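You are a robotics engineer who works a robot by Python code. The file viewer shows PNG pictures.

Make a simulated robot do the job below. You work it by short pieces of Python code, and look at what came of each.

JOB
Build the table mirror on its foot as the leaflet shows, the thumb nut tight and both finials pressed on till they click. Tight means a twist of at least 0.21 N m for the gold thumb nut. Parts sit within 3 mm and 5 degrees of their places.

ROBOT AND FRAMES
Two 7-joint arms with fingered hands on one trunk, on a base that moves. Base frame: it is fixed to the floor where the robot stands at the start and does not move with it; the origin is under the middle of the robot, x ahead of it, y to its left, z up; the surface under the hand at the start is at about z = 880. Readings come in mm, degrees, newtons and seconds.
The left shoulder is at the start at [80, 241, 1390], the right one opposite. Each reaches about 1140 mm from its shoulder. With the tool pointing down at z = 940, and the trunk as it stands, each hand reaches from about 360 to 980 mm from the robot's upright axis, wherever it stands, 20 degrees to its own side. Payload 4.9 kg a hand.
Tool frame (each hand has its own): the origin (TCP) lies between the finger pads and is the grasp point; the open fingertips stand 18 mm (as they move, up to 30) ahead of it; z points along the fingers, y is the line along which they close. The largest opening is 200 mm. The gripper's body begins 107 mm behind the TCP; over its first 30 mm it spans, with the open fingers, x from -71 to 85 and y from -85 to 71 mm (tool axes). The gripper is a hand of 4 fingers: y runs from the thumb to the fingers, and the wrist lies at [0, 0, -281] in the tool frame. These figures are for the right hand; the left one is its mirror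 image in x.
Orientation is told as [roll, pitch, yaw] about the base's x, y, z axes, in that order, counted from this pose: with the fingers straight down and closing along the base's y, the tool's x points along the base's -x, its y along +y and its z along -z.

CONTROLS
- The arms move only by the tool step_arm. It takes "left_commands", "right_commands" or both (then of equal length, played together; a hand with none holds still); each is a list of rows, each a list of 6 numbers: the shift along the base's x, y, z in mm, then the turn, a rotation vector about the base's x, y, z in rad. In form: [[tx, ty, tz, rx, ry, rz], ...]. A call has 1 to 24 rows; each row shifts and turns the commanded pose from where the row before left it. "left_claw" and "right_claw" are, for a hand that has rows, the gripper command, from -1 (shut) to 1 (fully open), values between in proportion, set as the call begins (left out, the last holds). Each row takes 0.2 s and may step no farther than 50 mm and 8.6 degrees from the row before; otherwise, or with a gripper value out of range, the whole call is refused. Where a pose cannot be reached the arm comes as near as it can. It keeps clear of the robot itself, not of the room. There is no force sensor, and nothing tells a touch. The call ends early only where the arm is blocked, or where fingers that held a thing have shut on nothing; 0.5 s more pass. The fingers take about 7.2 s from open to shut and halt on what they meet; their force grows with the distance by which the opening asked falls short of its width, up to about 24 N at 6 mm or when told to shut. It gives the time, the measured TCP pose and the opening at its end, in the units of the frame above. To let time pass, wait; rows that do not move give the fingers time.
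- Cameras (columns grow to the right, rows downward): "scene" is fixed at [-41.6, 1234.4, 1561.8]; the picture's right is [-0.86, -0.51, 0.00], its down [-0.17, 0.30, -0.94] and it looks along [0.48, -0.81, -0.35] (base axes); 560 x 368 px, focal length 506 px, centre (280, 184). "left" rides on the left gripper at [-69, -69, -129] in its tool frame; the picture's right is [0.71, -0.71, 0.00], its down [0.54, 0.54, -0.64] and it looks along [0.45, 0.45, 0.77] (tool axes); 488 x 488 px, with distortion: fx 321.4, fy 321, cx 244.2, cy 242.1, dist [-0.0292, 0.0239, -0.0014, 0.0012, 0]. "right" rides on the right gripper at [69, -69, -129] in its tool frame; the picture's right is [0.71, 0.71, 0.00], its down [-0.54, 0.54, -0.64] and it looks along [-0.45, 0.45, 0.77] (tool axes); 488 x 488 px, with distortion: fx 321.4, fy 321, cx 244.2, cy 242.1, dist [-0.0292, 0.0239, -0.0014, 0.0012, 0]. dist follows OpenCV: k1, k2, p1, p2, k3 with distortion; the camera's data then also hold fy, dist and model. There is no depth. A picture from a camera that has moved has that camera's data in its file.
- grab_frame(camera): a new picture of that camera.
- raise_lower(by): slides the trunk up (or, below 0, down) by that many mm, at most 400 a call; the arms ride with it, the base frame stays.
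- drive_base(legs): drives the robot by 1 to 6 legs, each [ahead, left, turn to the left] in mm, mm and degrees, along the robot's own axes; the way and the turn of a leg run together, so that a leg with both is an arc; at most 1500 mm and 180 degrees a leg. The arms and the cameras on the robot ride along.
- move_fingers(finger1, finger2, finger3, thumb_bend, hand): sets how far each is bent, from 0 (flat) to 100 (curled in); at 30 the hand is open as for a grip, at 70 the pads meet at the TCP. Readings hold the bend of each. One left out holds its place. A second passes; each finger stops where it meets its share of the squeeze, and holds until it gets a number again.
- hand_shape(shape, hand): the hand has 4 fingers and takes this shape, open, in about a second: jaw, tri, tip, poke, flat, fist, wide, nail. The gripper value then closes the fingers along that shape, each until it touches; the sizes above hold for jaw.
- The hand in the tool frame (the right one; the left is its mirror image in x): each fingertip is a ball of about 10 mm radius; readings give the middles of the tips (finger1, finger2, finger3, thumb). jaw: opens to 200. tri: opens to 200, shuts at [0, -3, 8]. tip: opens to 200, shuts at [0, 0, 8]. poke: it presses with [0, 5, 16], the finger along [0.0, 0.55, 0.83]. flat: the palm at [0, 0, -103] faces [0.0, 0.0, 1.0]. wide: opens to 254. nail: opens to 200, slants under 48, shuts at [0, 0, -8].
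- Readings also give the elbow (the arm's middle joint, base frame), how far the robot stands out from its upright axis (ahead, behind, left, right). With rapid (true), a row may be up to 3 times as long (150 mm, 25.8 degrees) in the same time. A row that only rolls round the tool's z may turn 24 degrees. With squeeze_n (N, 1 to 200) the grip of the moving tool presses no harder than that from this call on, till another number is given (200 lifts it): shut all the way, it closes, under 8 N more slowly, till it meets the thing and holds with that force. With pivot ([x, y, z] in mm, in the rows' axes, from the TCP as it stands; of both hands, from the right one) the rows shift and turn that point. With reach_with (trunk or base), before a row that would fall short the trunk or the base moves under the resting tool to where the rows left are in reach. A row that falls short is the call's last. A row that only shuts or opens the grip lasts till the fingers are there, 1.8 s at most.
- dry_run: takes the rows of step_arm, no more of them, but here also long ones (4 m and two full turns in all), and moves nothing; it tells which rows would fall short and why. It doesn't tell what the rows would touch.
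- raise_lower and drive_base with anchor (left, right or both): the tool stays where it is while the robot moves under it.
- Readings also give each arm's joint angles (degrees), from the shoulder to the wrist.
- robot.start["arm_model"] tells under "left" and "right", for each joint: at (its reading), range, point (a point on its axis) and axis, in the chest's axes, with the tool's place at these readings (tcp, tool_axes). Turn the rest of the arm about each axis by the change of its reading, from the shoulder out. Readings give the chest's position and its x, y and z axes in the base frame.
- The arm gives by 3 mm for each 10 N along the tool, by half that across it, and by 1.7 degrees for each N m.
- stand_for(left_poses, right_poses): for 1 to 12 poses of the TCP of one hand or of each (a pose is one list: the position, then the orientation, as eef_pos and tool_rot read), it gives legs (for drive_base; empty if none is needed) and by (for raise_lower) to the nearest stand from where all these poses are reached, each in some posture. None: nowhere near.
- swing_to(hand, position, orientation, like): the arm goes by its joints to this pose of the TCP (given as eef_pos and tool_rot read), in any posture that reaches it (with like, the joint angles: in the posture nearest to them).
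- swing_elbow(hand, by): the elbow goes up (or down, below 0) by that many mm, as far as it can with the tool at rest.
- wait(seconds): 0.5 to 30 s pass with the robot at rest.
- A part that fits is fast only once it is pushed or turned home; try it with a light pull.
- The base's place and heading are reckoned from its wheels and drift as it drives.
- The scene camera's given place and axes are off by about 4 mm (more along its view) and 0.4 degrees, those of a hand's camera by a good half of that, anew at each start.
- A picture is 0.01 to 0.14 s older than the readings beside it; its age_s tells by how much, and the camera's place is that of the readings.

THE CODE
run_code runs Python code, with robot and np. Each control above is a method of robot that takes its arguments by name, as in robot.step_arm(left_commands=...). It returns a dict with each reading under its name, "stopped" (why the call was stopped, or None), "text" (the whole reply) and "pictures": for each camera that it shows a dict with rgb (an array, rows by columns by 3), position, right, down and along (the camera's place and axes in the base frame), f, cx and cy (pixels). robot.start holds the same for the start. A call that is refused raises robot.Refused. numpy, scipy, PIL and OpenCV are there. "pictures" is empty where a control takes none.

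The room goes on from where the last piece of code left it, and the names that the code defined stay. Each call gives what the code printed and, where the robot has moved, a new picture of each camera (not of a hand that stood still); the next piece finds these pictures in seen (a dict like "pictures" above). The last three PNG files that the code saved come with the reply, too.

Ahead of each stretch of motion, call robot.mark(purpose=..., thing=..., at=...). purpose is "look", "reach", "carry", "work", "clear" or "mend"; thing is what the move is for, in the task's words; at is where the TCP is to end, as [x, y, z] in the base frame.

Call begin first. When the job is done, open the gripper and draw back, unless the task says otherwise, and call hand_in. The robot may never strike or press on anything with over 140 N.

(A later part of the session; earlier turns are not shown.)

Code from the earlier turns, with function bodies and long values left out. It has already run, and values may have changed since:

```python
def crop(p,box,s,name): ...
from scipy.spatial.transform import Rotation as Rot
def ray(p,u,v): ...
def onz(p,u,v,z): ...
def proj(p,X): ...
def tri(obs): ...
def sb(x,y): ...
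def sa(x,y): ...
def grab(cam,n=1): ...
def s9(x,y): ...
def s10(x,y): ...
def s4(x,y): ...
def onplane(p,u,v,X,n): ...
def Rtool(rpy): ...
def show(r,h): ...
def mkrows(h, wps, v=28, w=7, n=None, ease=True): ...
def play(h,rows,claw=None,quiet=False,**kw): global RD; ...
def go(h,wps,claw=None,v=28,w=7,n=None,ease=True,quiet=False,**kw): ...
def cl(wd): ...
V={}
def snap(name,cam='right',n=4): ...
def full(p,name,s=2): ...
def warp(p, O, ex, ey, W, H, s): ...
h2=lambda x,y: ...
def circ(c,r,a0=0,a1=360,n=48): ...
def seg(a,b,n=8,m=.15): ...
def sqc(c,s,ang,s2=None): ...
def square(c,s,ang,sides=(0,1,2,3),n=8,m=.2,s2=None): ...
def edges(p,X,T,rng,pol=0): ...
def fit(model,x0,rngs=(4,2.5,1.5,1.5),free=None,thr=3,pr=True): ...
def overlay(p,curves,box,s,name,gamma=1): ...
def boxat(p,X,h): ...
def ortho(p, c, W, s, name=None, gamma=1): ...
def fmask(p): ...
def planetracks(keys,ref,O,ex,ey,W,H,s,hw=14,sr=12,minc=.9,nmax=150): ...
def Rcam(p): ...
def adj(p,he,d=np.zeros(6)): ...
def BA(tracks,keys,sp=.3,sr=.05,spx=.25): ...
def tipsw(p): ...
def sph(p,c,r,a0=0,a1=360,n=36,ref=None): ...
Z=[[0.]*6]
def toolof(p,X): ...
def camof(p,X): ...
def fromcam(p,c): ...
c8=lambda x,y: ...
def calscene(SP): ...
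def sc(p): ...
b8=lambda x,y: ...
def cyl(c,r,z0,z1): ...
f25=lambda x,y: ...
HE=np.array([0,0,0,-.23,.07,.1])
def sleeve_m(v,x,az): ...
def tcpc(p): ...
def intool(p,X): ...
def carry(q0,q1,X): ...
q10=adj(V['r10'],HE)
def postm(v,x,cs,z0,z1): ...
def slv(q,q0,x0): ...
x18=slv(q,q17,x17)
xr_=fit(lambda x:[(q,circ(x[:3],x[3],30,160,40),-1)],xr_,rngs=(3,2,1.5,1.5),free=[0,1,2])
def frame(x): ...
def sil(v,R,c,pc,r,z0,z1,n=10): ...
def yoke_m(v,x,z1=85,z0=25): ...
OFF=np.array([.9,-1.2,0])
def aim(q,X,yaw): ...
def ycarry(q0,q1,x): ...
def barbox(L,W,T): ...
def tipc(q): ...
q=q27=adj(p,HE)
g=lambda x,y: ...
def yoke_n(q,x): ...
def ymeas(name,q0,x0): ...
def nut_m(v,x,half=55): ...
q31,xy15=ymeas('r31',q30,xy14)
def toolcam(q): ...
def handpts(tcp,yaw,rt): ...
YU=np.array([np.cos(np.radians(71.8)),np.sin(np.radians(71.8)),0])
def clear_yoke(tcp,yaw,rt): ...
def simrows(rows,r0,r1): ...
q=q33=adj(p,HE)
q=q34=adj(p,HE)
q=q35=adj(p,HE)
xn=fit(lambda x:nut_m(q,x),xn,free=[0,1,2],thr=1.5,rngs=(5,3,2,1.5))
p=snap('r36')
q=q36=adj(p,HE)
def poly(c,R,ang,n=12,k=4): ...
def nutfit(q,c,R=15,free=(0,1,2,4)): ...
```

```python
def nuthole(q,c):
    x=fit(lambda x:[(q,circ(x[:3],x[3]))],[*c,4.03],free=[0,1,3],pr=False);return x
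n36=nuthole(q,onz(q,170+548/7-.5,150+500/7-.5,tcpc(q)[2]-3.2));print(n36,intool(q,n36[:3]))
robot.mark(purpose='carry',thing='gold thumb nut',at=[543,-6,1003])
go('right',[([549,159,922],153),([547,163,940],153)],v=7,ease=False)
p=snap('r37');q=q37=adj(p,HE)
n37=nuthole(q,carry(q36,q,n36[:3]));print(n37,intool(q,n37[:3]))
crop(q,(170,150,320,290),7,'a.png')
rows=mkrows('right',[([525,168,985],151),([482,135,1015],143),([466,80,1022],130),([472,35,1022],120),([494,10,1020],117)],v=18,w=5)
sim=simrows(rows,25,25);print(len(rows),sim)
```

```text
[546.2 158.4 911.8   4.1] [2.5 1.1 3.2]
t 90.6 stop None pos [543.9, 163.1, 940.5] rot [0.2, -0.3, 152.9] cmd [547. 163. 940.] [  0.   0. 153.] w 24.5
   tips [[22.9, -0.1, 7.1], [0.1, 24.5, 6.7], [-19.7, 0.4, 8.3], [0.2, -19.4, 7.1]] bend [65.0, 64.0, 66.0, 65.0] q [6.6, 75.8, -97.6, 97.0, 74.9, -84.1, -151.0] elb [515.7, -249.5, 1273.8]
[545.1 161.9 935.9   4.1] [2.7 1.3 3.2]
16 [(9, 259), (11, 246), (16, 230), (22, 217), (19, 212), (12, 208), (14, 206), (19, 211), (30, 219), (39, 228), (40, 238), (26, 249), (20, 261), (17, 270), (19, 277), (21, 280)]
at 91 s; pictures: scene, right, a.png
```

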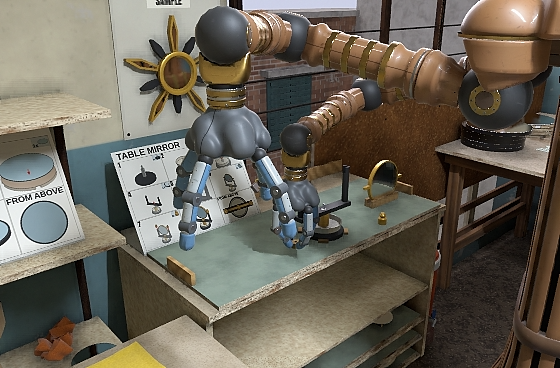

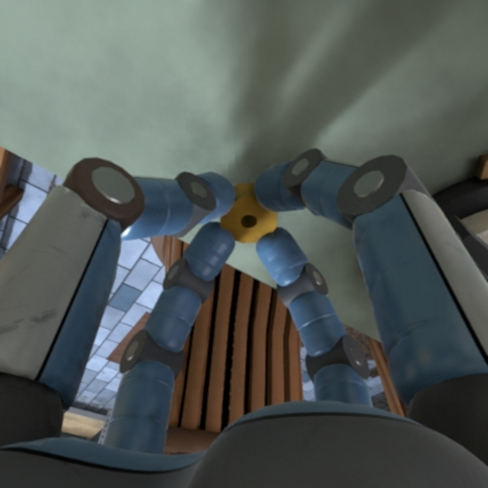

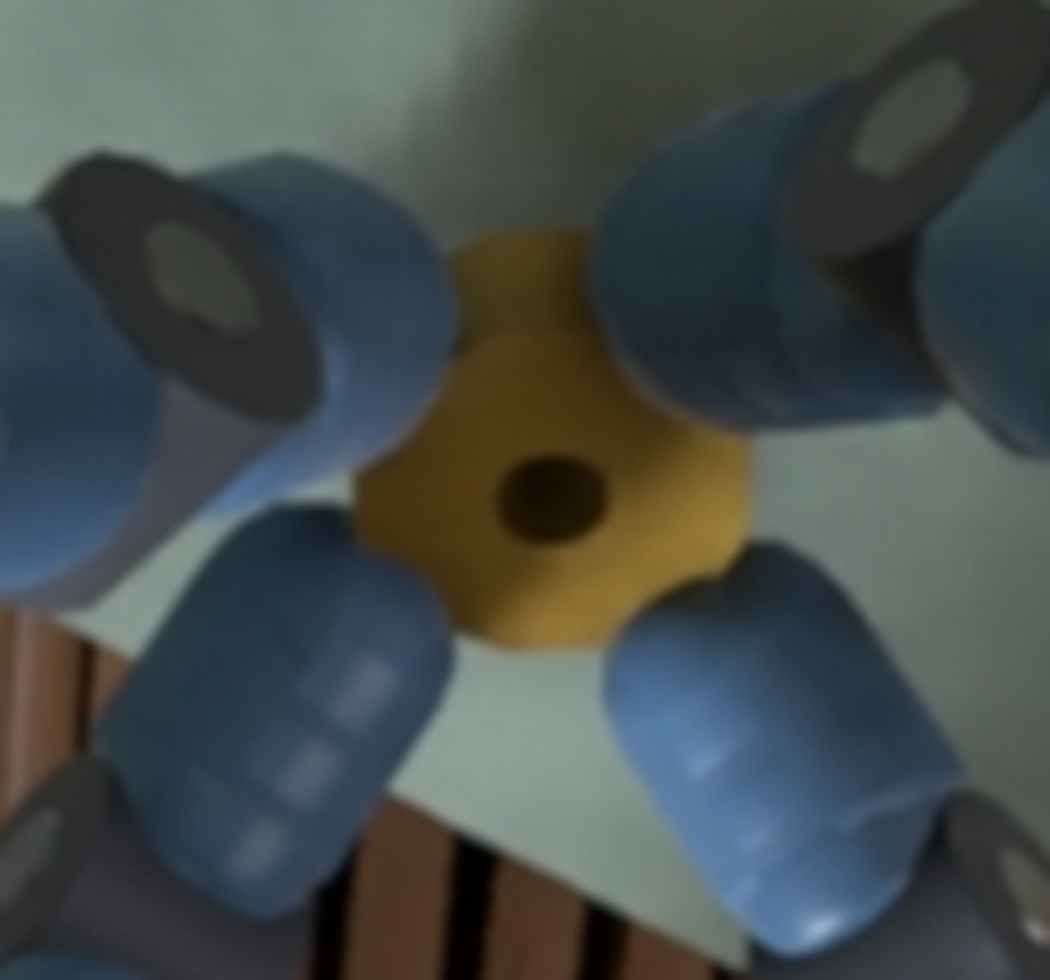

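```python
play('right',rows)
p=snap('r38');q=q38=adj(p,HE)
n38=nuthole(q,carry(q37,q,n37[:3]));print(n38,intool(q,n38[:3]),tcpc(q))
full(q,'a.png',2.5)
bx=boxat(q,[542,-6,980],40);overlay(q,[square([542,-6,972],14,72),circ([542,-6,988],3,n=24)],bx,12,'b.png',.8)
```

```text
t 94.3 stop None pos [491.1, 10.0, 1020.8] rot [0.0, 0.0, 116.8] cmd [ 494.   10. 1020.] [  0.   0. 117.] w 25.7
   tips [[22.9, -0.1, 7.1], [0.8, 24.4, 7.6], [-19.7, 0.4, 8.3], [0.2, -19.4, 7.1]] bend [65.0, 64.0, 66.0, 65.0] q [27.4, 78.6, -95.0, 123.2, 77.5, -92.2, -110.8] elb [489.1, -404.9, 1297.6]
[ 488.1    7.5 1017.7    4. ] [2.9 2.  2.9] [ 488.5   11.  1020.7]
at 94 s; pictures: scene, right, a.png, b.png
```

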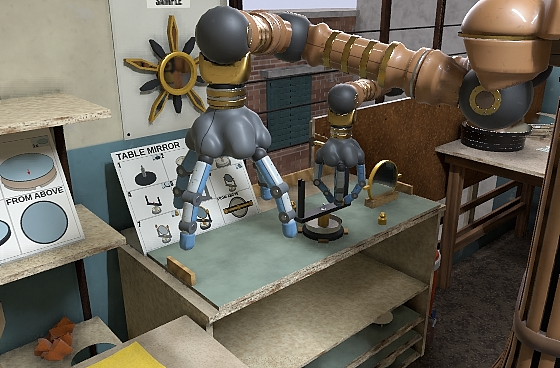

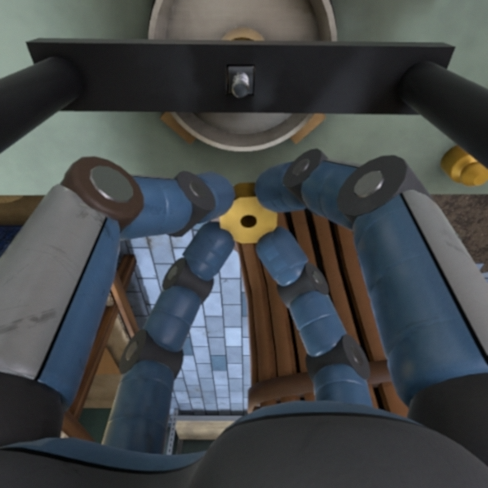

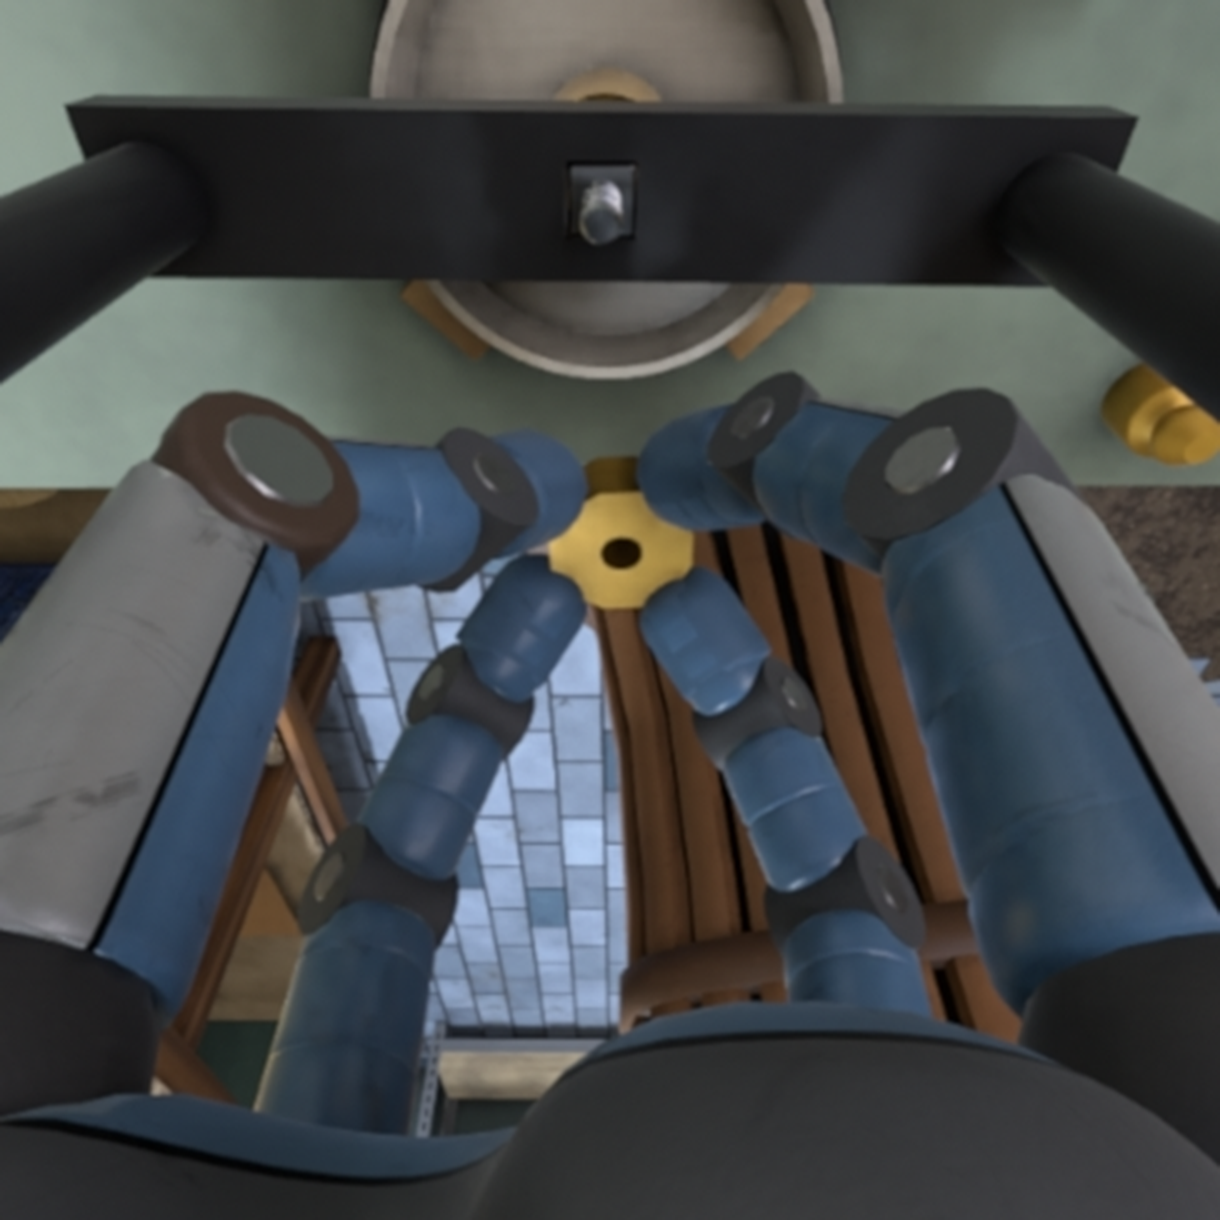

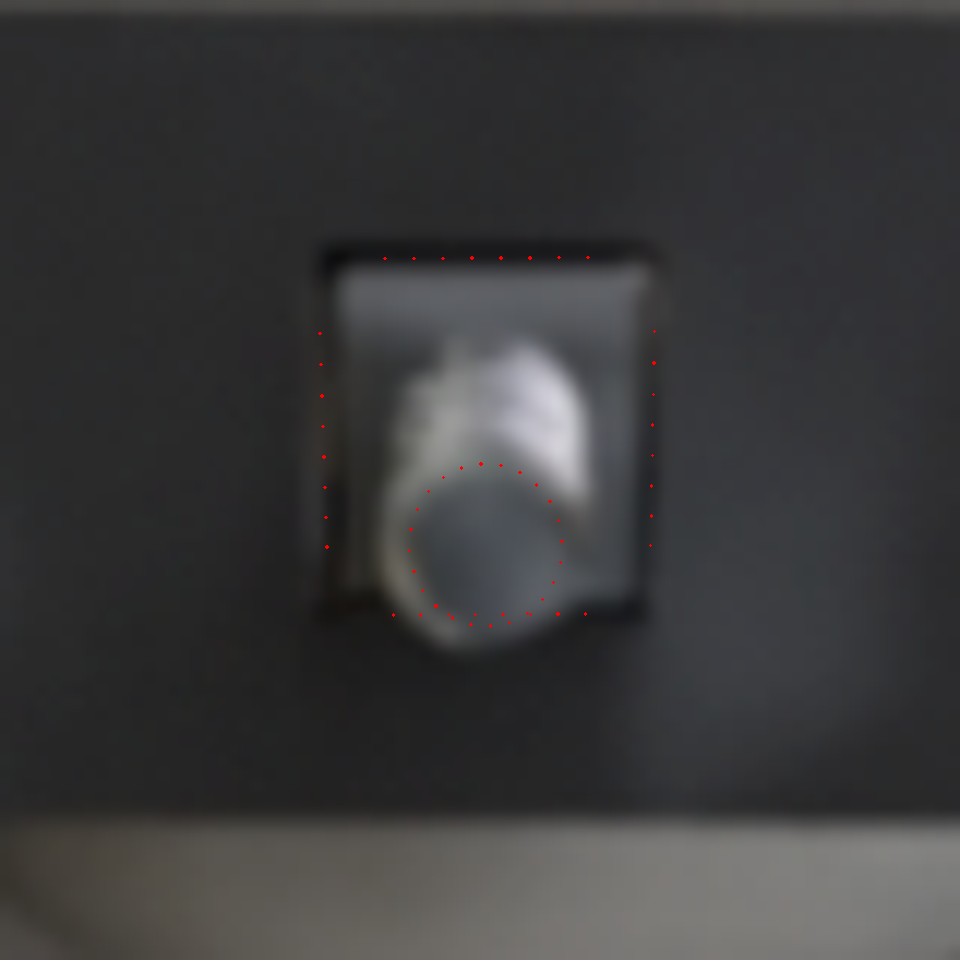

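```python
def visible(q,X,m=13):
    rt=np.linalg.norm(q['tips'][:,:2],axis=1).mean();H,r=handpts(tcpc(q)+Rtool(q['rpy'])@OFF,q['rpy'][2],rt);H=H[:96]
    o=q['position'];d=X-o;L=np.linalg.norm(d,axis=1);d=d/L[:,None];h=H-o;t=d@h.T;dist=np.sqrt(np.maximum((h*h).sum(1)[None]-t*t,0))
    uv=proj(q,X);return ~((dist<m)&(t<L[:,None]+5)).any(1)&(uv>3).all(1)&(uv[:,0]<484)&(uv[:,1]<395)&(d@q['along']>.5)
def bar_curves(q,x,x0):
    F,R,c=frame(x);o=frame(x0)[1].T@(q['position']-x0[:3]);W,a,r,Lb=x[6:10];L=[]
    for s in(1,-1):
        z=-10 if s*o[1]>W/2 else 0;L.append(seg([-98,s*W/2,z],[98,s*W/2,z],40,0))
        z=-10 if s*o[0]>Lb/2 else 0;L.append(seg([s*Lb/2,-15,z],[s*Lb/2,15,z],16,0))
    n=len(L)
    for s in(1,-1): L+=sil(q,R,c,[s*a,0],r,25,92,14)
    return [F(l) for l in L],n
def barfit(q,x0,free=(0,1,2,3),rngs=(5,3,2,1.5),img=None):
    x0=np.array(x0,float);C,n=bar_curves(q,x0,x0);F,R,c=frame(x0);ms=[]
    for i,(X,T) in enumerate(C):
        ok=visible(q,X,15)
        if i<n:
            for s in(1,-1):
                pc=R@[s*x0[7],0,0]+c
                for f in np.linspace(0,1,60):
                    Y=X+(q['position']-X)*f;ok&=~((np.linalg.norm(Y[:,:2]-pc[:2],axis=1)<12)&(Y[:,2]<c[2]+115))
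        ms.append(ok)
    mod=lambda x:[(q,(X[m],T[m])) for (X,T),m in zip(bar_curves(q,x,x0)[0],ms) if m.sum()>1]
    x=fit(mod,x0,free=free,thr=4,rngs=rngs)
    if img: overlay(q,[m[1] for m in mod(x)],(0,0,488,400),2.8,img,.75)
    return x
xb=barfit(q,[542,-6,973.3,71.8,0,0,32,91.2,9.78,208],free=(0,1,2,3,6,8,9),img='a.png')
g=lambda x,y:(bx[0]+x/12-.5,bx[1]+y/12-.5)
xp=fit(lambda x:[(q,square(x[:3],x[3],x[4],sides=(0,2,3)),-1)],[542,-6,xb[2]-1.3,13,72],free=[0,1,3,4],thr=1,rngs=(2,1.5))
print(onz(q,*g(484,547),xb[2]+14.7))
# nut with tilt
def nutc(q,x):
    R=Rot.from_euler('xyz',[x[4],x[5],0],degrees=True).as_matrix();c=np.array(x[:3]);F=lambda XT:(XT[0]@R.T+c,XT[1]@R.T)
    a=np.radians(x[3]);L=[circ([0,0,0],x[6],n=24)]
    for k in range(4):
        u=np.array([np.cos(a+k*np.pi/2),np.sin(a+k*np.pi/2),0]);w=np.array([-u[1],u[0],0]);L.append(seg(u*14.49-w*3,u*14.49+w*3,8,0))
        if k==0:L.append(seg(u*14.49-w*3-[0,0,x[7]],u*14.49+w*2-[0,0,x[7]],8,0))
    return [(q,F(l)) for l in L]
x36=fit(lambda x:nutc(q36,x),[*n36[:3],18,0,0,4.03,13],free=[0,1,2,3,6,7],thr=1,rngs=(2,1.5,1.5));print(intool(q36,x36[:3]))
x38=fit(lambda x:nutc(q,x),[*n38[:3],-18,0,0,4.03,x36[7]],free=[0,1,2,3,6,7],thr=1,rngs=(2,1.5,1.5));print(intool(q,x38[:3]))
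overlay(q,[m[1] for m in nutc(q,x38)],(205,170,295,255),11,'b.png')
```

```text
fit [542.03, -6.0, 975.2, 71.17, 0.0, 0.0, 29.81, 91.2, 9.89, 202.11] n 111 mad px 0.16
fit [541.65, -7.04, 973.9, 13.92, 72.22] n 18 mad px 0.04
[542.5  -6.1 989.9]
fit [547.04, 158.67, 912.93, 19.99, 0.0, 0.0, 4.05, 13.55] n 63 mad px 0.06
[3.1 0.4 2. ]
fit [488.99, 7.35, 1018.99, -16.05, 0.0, 0.0, 3.97, 13.55] n 64 mad px 0.08
[3.4 1.2 1.7]
at 94 s; pictures: a.png, b.png
```

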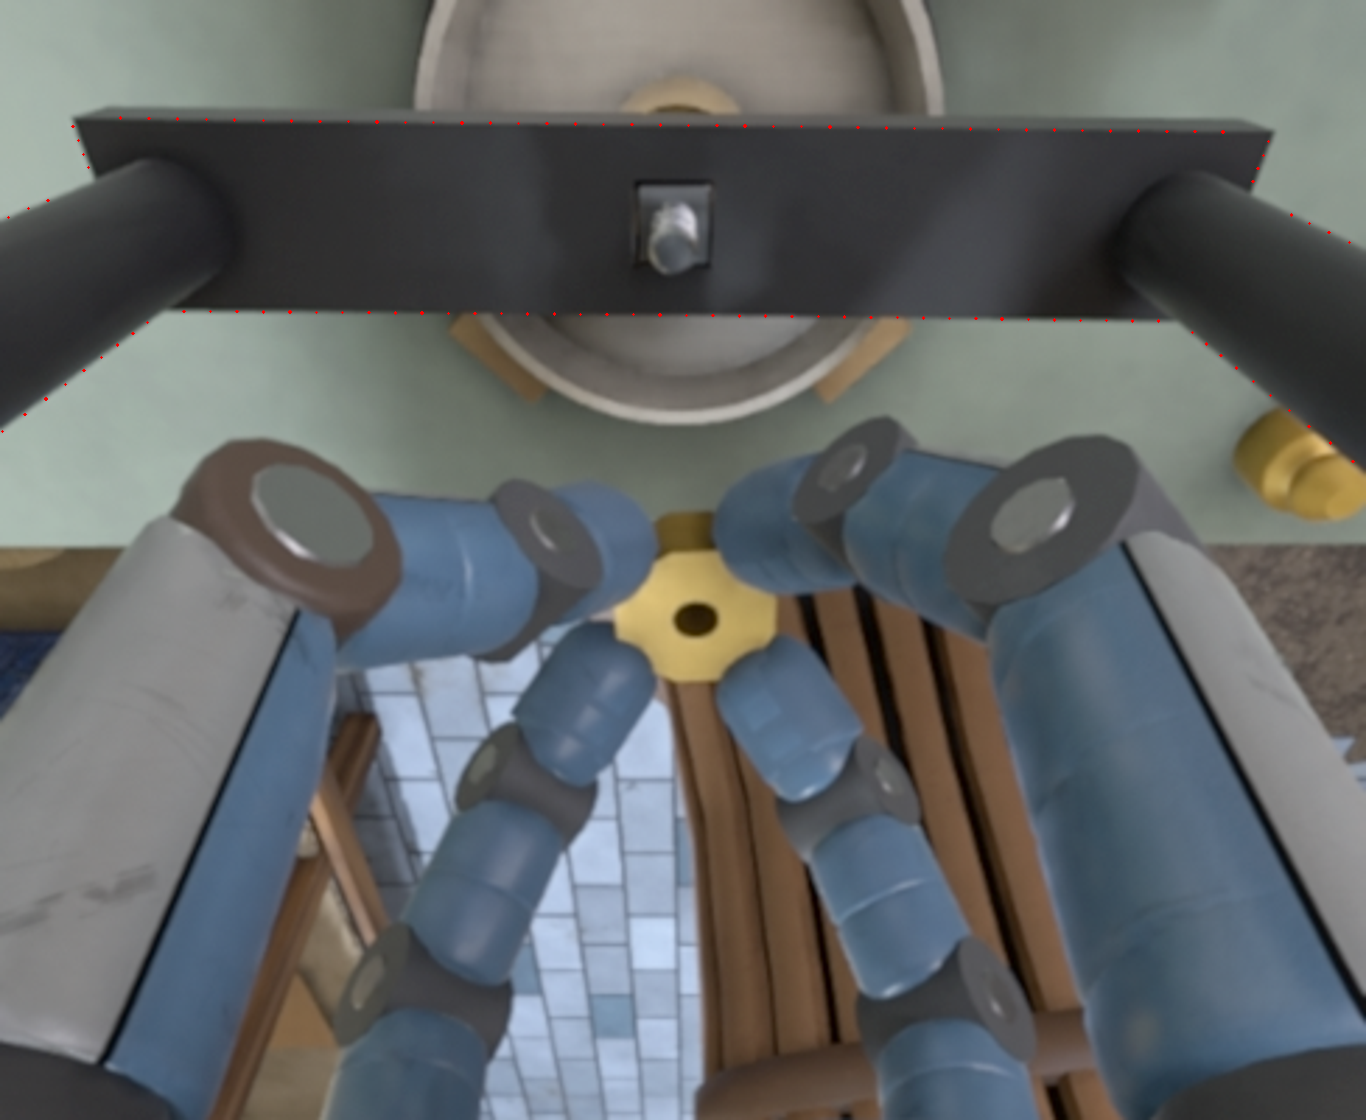

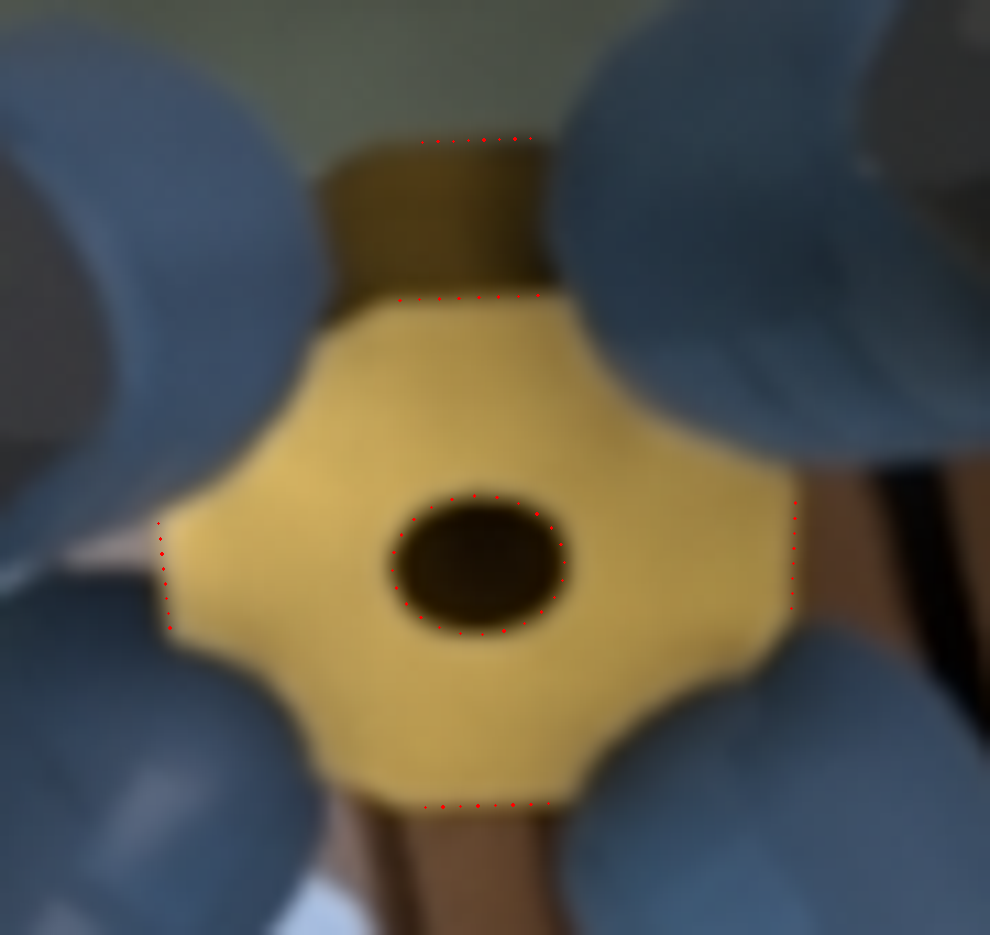

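```python
def bar_curves(q,x,x0):
    F,R,c=frame(x);o=frame(x0)[1].T@(q['position']-x0[:3]);W,a,r,Lb,T=x[6:11];L=[]
    for s in(1,-1):
        L.append(seg([-98,s*W/2,0],[98,s*W/2,0],40,0))
        if s*o[1]>W/2+20: L.append(seg([-98,s*W/2,-T],[98,s*W/2,-T],40,0))
        L.append(seg([s*Lb/2,-15,0],[s*Lb/2,15,0],16,0))
    n=len(L)
    for s in(1,-1): L+=sil(q,R,c,[s*a,0],r,25,92,14)
    return [F(l) for l in L],n
xb38=barfit(q,[542.4,-6.1,975,71.2,0,0,31,91.2,9.85,202.3,10],free=(0,1,2,3,6,8,9,10),rngs=(2,1.5,1.5))
xb38=barfit(q,xb38,free=(0,1,2,3,4,5,6,8,9,10),rngs=(1.5,1.5))
stud38=onz(q,*g(484,547),xb38[2]+14.7);print(stud38,stud38-xb38[:3])
go('right',[([543,-2.3,1013],117),([548,-3.55,1008],117)],v=10)
p=snap('r39');q=q39=adj(p,HE)
xb39=barfit(q,xb38,img='a.png',rngs=(4,3,2,1.5))
x39=fit(lambda x:nutc(q,x),[*carry(q38,q,x38[:3]),*x38[3:]],free=[0,1,2,3,6,7],thr=1,rngs=(2,1.5,1.5));print(intool(q,x39[:3]),xb39[:3]-x39[:3])
```

```text
fit [542.07, -5.9, 972.1, 71.21, 0.0, 0.0, 31.86, 91.2, 9.88, 205.63, 13.18] n 143 mad px 0.14
fit [541.99, -5.84, 971.68, 71.32, 0.16, 0.55, 31.91, 91.2, 9.88, 206.3, 13.44] n 146 mad px 0.07
[541.6  -5.8 986.4] [-0.4  0.1 14.7]
t 96.4 stop None pos [545.1, -4.4, 1007.5] rot [0.0, 0.0, 116.9] cmd [ 548.    -3.5 1008. ] [  0.   0. 117.] w 24.4
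   tips [[23.1, -1.2, 8.3], [0.8, 24.4, 7.6], [-21.4, -0.6, 8.2], [0.0, -19.9, 7.8]] bend [65.0, 65.0, 66.0, 66.0] q [28.9, 78.3, -95.1, 116.3, 77.0, -90.7, -119.1] elb [485.5, -415.6, 1295.0]
fit [545.3, -6.31, 980.19, 71.49, 0.16, 0.55, 31.91, 91.2, 9.88, 206.3, 13.44] n 12 mad px 0.36
fit [544.85, -4.78, 1006.46, -16.73, 0.0, 0.0, 3.95, 15.26] n 64 mad px 0.10
[2.7 0.2 1.4] [  0.4  -1.5 -26.3]
at 96 s; pictures: scene, right, a.png
```

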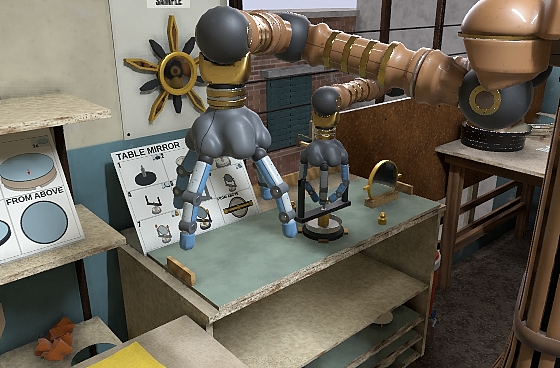

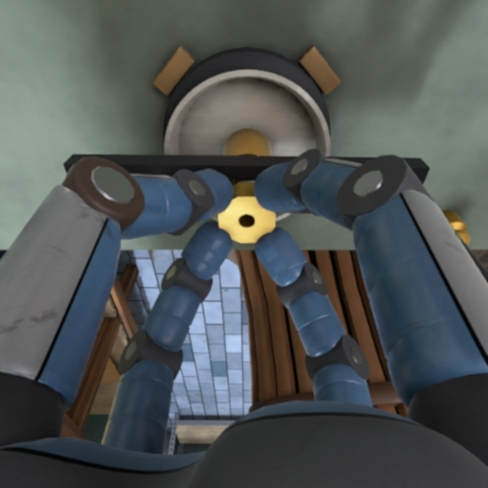

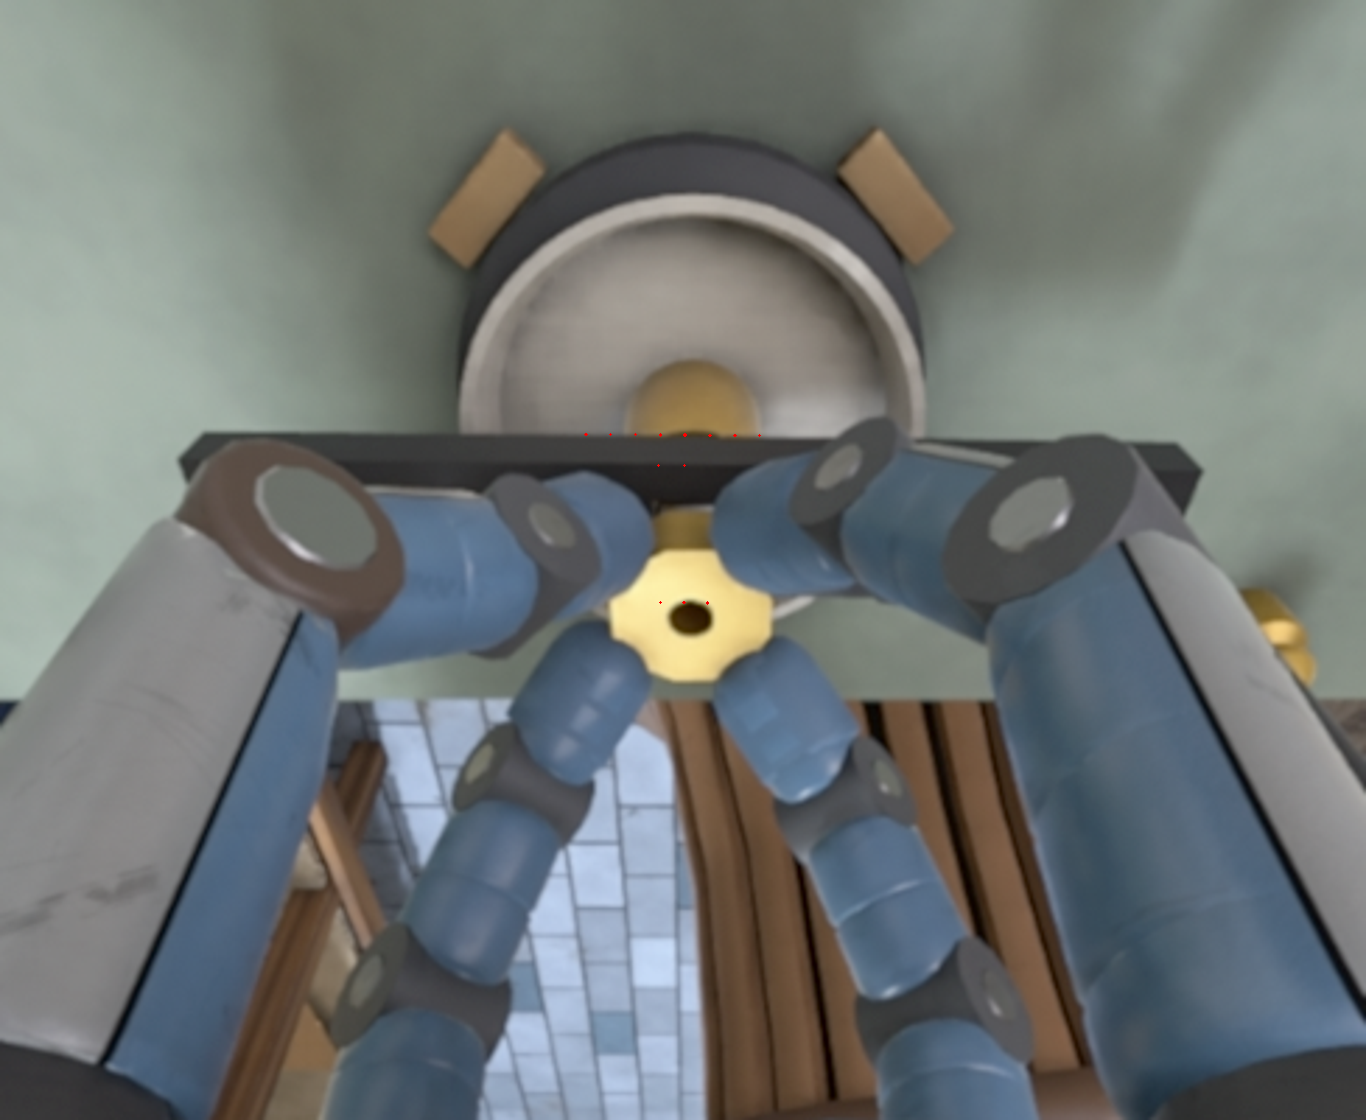

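```python
def rimfit(q,c0=(542,-6,933),img=None,pr=True):
    X,T=circ(c0,56.45,n=180);ok=visible(q,X,17)
    for z in(961,974):
        Y=X+(q['position']-X)*((z-X[:,2])/(q['position'][2]-X[:,2]))[:,None];d=Y-[542,-6,0];ok&=abs(d@[-YU[1],YU[0],0])>20
    Y=X+(q['position']-X)*((tcpc(q)[2]-8-X[:,2])/(q['position'][2]-X[:,2]))[:,None];ok&=np.linalg.norm(Y[:,:2]-tcpc(q)[:2],axis=1)>24
    d=q['position']-X;n=(X-c0)/56.45;ok&=(d*n).sum(1)/d[:,2]<.14
    x=fit(lambda x:[(q,(X[ok]-c0+x,T[ok]),-1)],c0,rngs=(4,3,2,1.5),pr=pr)
    if img: overlay(q,[X[ok]-c0+x],(100,20,390,290),4,img)
    return x
r38=rimfit(q38);r39=rimfit(q,img='b.png');print('stud-rim',stud38-r38,'r27',rimfit(q27),rimfit(q31))
f28=lambda x,y:(x/2.8-.5,y/2.8-.5)
def ends(v,x,y0):
    F,R,c=frame(x);W=x[6];Lb=x[9];T=x[10];L=[]
    for s in(1,-1): L+=[seg([s*Lb/2,-W/2,-T],[s*Lb/2,-W/2,0],8,.25),seg([s*Lb/2,-W/2,0],[s*Lb/2,y0,0],6,.25),seg([s*Lb/2,-W/2,-T],[s*(Lb/2-8),-W/2,-T],6,.2)]
    L+=[seg([-30,-W/2,-T],[60,-W/2,-T],20,0),seg([-10,-W/2,0],[20,-W/2,0],10,0)]
    return [(v,F(l)) for l in L]
e38=fit(lambda x:ends(q38,x,-10),xb38,free=[0,1,2,3],rngs=(2,1.5,1.5))
e39=fit(lambda x:ends(q,x,-10),np.r_[xb38[:3]+r39-r38,xb38[3:]],free=[0,1,2,3],rngs=(3,2,1.5,1.5))
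print(r39-r38,e39[:3]-e38[:3])
n39=nuthole(q,onz(q,*proj(q,x39[:3])[0],tcpc(q)[2]-2.3));print(n39,stud38+r39-r38-n39[:3],stud38+e39[:3]-e38[:3]-n39[:3])
overlay(q,[m[1] for m in nutc(q,x39)],(205,150,295,255),11,'a.png',.7)
snap('s39','scene',3);crop(V['s39'],(295,165,355,235),14,'c.png')
```

```text
fit [541.59, -6.9, 931.81] n 66 mad px 0.09
fit [542.04, -4.82, 932.82] n 41 mad px 0.07
fit [542.43, -5.53, 932.37] n 44 mad px 0.10
fit [542.06, -5.94, 933.44] n 100 mad px 0.07
stud-rim [-0.   1.1 54.6] r27 [542.4  -5.5 932.4] [542.1  -5.9 933.4]
fit [541.97, -5.83, 971.69, 71.33, 0.16, 0.55, 31.91, 91.2, 9.88, 206.3, 13.44] n 68 mad px 0.06
fit [542.34, -3.74, 972.68, 71.31, 0.16, 0.55, 31.91, 91.2, 9.88, 206.3, 13.44] n 69 mad px 0.17
[0.4 2.1 1. ] [0.4 2.1 1. ]
[ 544.3   -4.6 1005.6    4. ] [ -2.2   0.9 -18.2] [ -2.3   0.9 -18.2]
at 96 s; pictures: b.png, a.png, c.png
```

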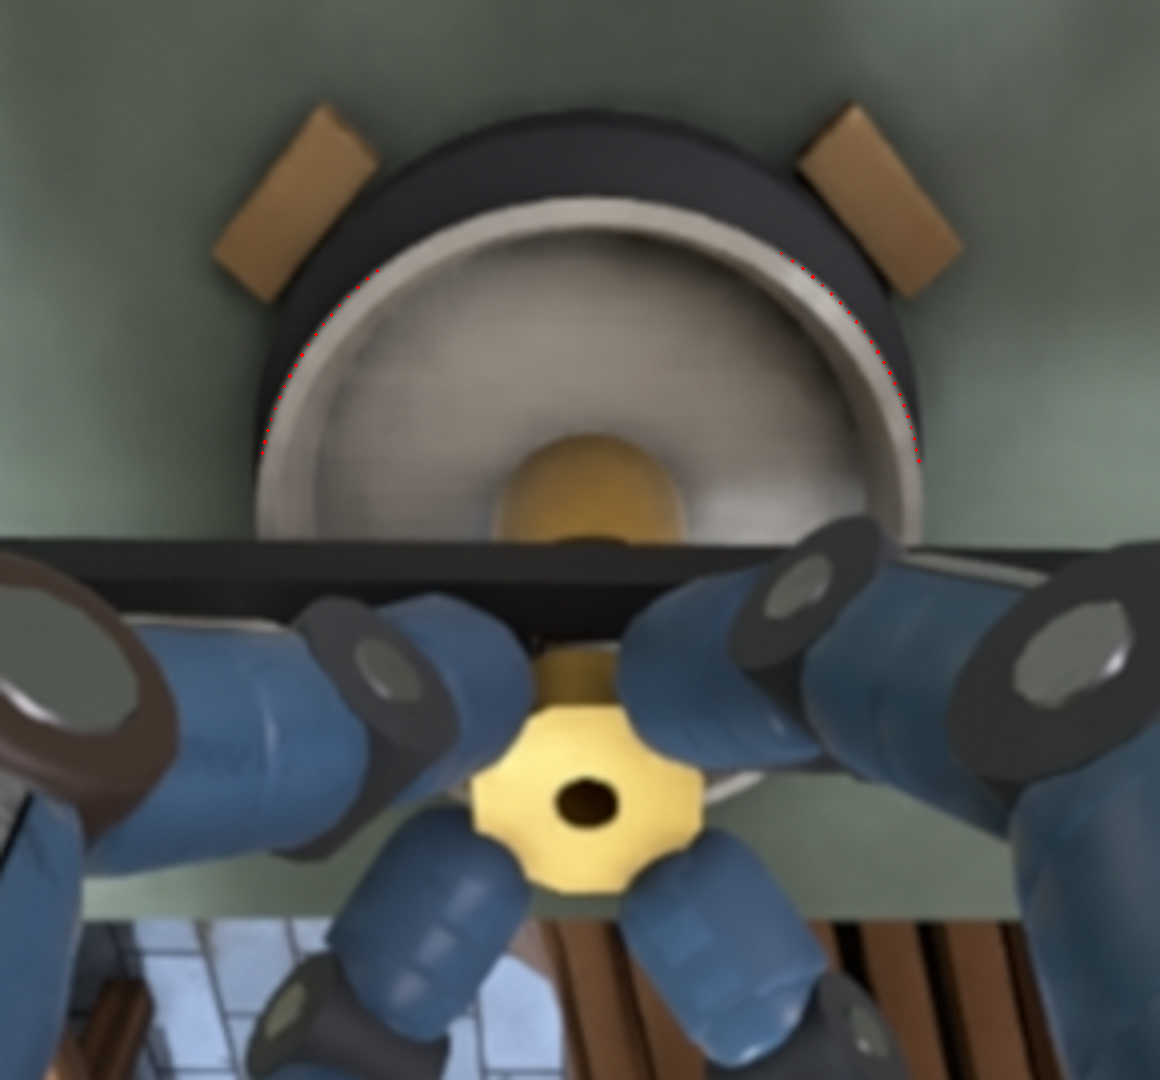

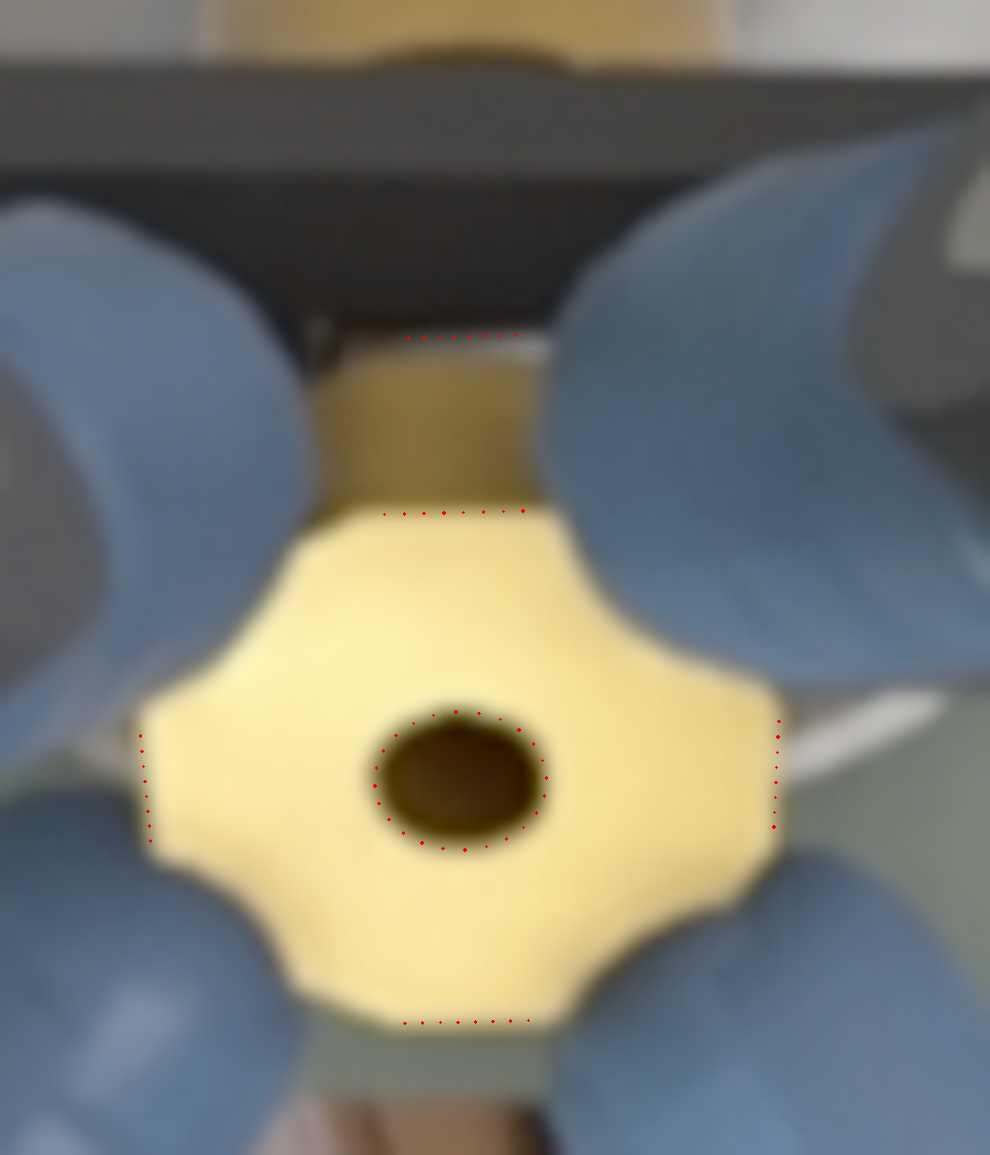

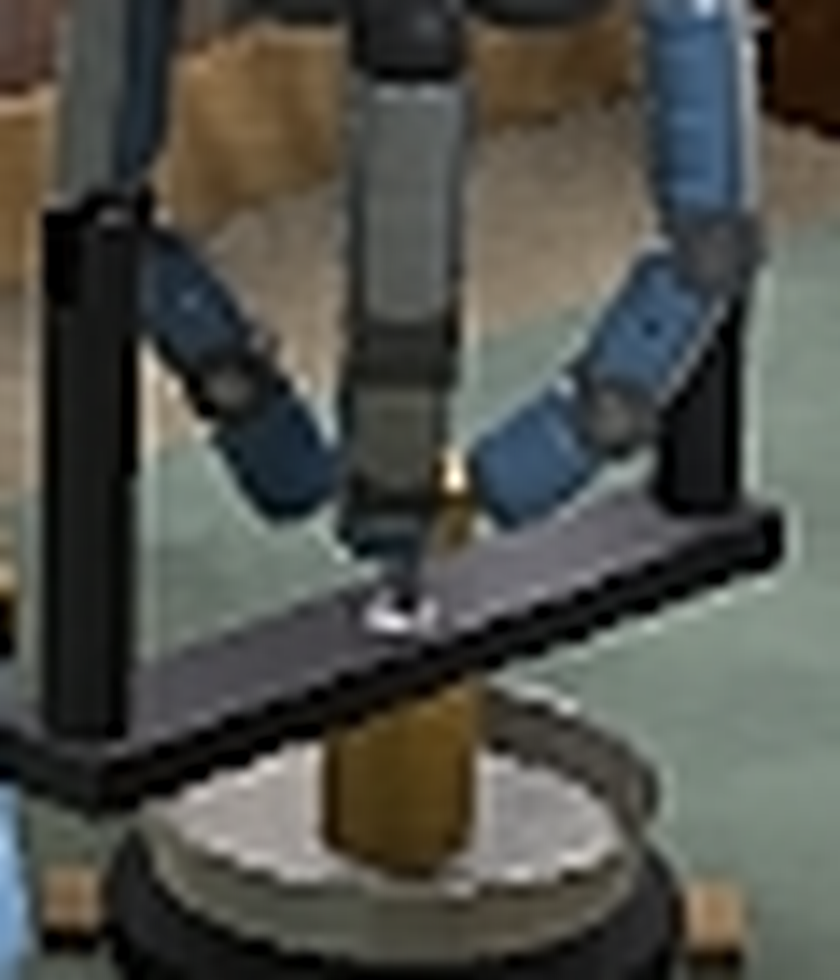

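```python
go('right',[([545.9,-2.5,1006],117),([545.9,-2.5,1003.5],117)],v=2,ease=False)
def nmeas(name,q0,x0,use_ends=True):
    p=snap(name);q=adj(p,HE);r=rimfit(q,pr=False);s=stud38+r-r38
    y=x0.copy();y[:3]=carry(q0,q,x0[:3]);y[3]+=q['rpy'][2]-q0['rpy'][2];y[7]=13.5
    x=fit(lambda x:[m for i,m in enumerate(nutc(q,x)) if i!=2],y,free=[0,1,2,3,6],thr=1,rngs=(4,2.5,1.5,1.5))
    n=nuthole(q,onz(q,*proj(q,x[:3])[0],x[2]-.8))
    print('nut tool',intool(q,n[:3]),'stud-nut',(s-n[:3]).round(2).tolist(),'rim tool',intool(q,r))
    crop(q,(205,150,295,255),9,'a.png')
    return q,x
q40,x40=nmeas('r40',q39,x39)
```

```text
t 97.5 stop None pos [544.7, -3.6, 1003.1] rot [0.0, 0.1, 116.9] cmd [ 545.9   -2.5 1003.5] [  0.   0. 117.] w 24.4
   tips [[23.1, -1.2, 8.3], [0.8, 24.4, 7.6], [-21.4, -0.6, 8.2], [0.0, -19.9, 7.8]] bend [65.0, 65.0, 66.0, 66.0] q [28.8, 78.0, -95.4, 116.2, 76.6, -90.5, -119.0] elb [482.8, -415.8, 1293.0]
fit [545.06, -3.96, 1002.62, -17.39, 0.0, 0.0, 3.91, 13.5] n 56 mad px 0.10
nut tool [2.4 0.3 2.2] stud-nut [-1.64, -0.22, -14.07] rim tool [ 2.7  2.4 70.9]
at 97 s; pictures: scene, right, a.png
```

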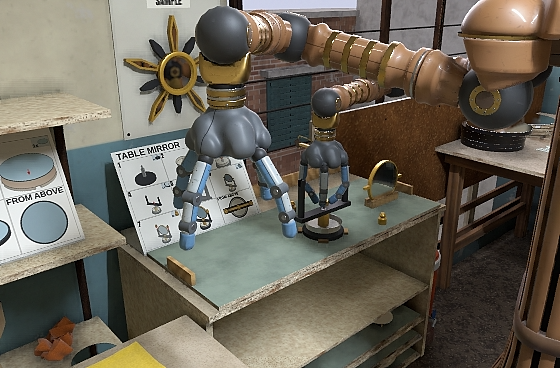

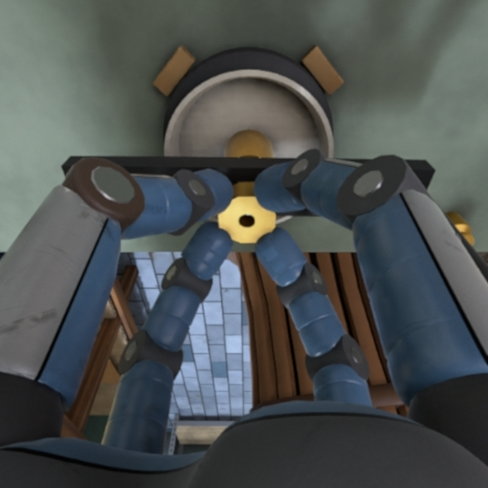

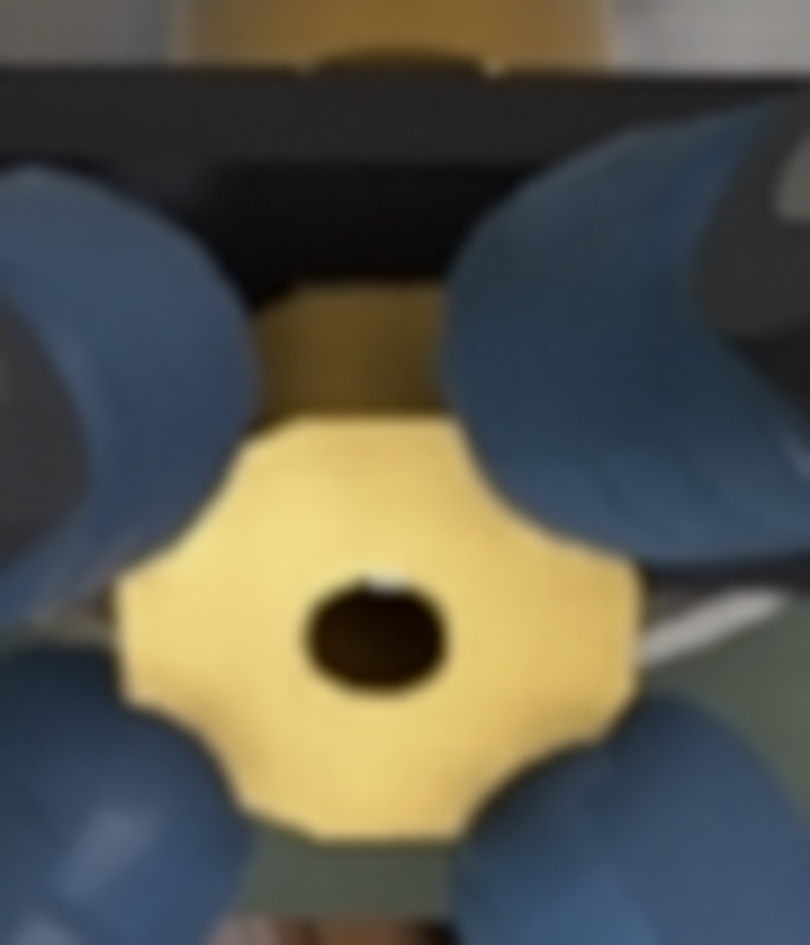

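```python
q=q40;r40=rimfit(q);s40=stud38+r40-r38
e40=fit(lambda x:ends(q,x,-10),np.r_[xb38[:3]+r40-r38,xb38[3:]],free=[0,1,2,3],rngs=(3,2,1.5,1.5));print(r40-r38,e40[:3]-e38[:3])
F,R,c=frame(e40)
overlay(q,[circ(s40,3,n=24),circ(s40-[0,0,1],4,n=24),F(seg([-30,16,0],[30,16,0],40,0)),circ(r40,56.45,n=300),circ(r40,53.2,n=300)],(205,175,295,255),13,'a.png')
# stud height from the close view with the dish
v=q10;rr=fit(lambda x:[(v,circ(x[:3],56.45,-110,110),-1)],[542,-6,933]);
nr=(rr-v['position'])*[1,1,0];print(onplane(v,185+412/7-.5,170+982/7-.5,rr+[-.45,.67,0],nr)-rr)
v=adj(V['r18'],HE);nr=(x18[:3]-v['position'])*[1,1,0];print(onplane(v,180+430/7-.5,150+812/7-.5,x18[:3],nr)-xr_[:3],x18[:3]-xr_[:3])
```

```text
fit [542.91, -5.09, 933.18] n 40 mad px 0.04
fit [543.09, -4.04, 972.94, 71.3, 0.16, 0.55, 31.91, 91.2, 9.88, 206.3, 13.44] n 67 mad px 0.17
[1.3 1.8 1.4] [1.1 1.8 1.3]
fit [542.92, -5.85, 933.14] n 47 mad px 0.17
[-0.4 -0.4 56.2]
[-0.7  1.1 57.3] [-0.4  1.1 31. ]
at 97 s; pictures: a.png
```

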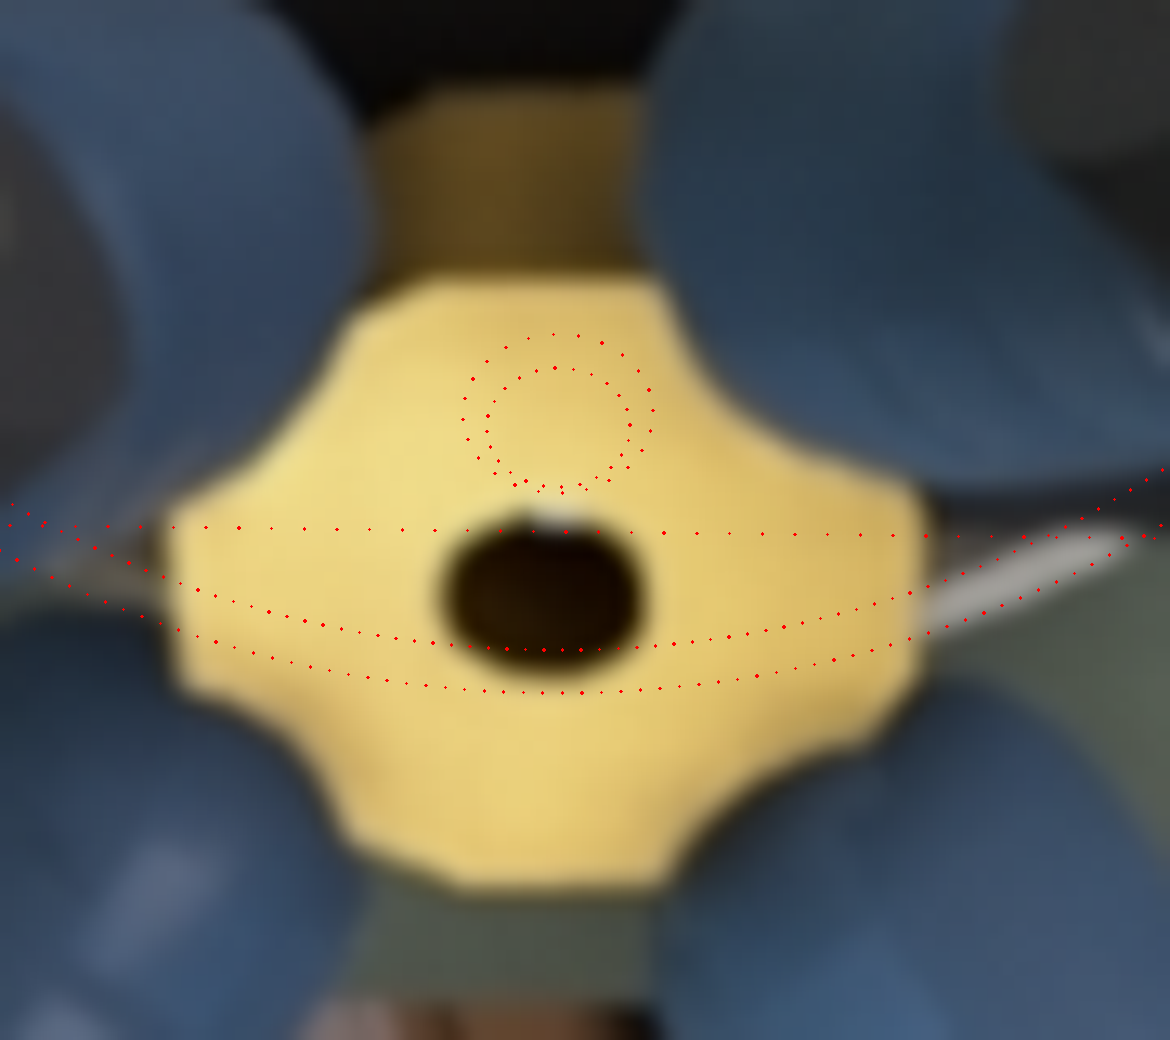

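```python
stud38=onz(q38,*g(484,547),r38[2]+57);print(stud38-r38)
go('right',[([544.9,-2.7,1003],117),([544.9,-2.7,1000.5],117)],v=1.3,ease=False)
q41,x41=nmeas('r41',q40,x40)
```

```text
[ 0.6  0.9 57. ]
t 98.6 stop None pos [543.6, -3.5, 1001.0] rot [0.0, 0.2, 116.9] cmd [ 544.9   -2.7 1000.5] [  0.   0. 117.] w 25.9
   tips [[23.1, -1.2, 8.3], [1.5, 24.4, 7.8], [-20.3, 0.3, 6.8], [-0.1, -20.2, 7.5]] bend [65.0, 65.0, 66.0, 65.0] q [28.7, 78.3, -96.2, 116.2, 76.4, -89.8, -118.6] elb [482.0, -414.0, 1295.7]
fit [542.13, -3.23, 998.13, -15.87, 0.0, 0.0, 3.96, 13.5] n 56 mad px 0.10
nut tool [2.8 0.8 2.2] stud-nut [0.12, -0.0, -7.75] rim tool [ 3.1  1.6 66.9]
at 99 s; pictures: scene, right, a.png
```

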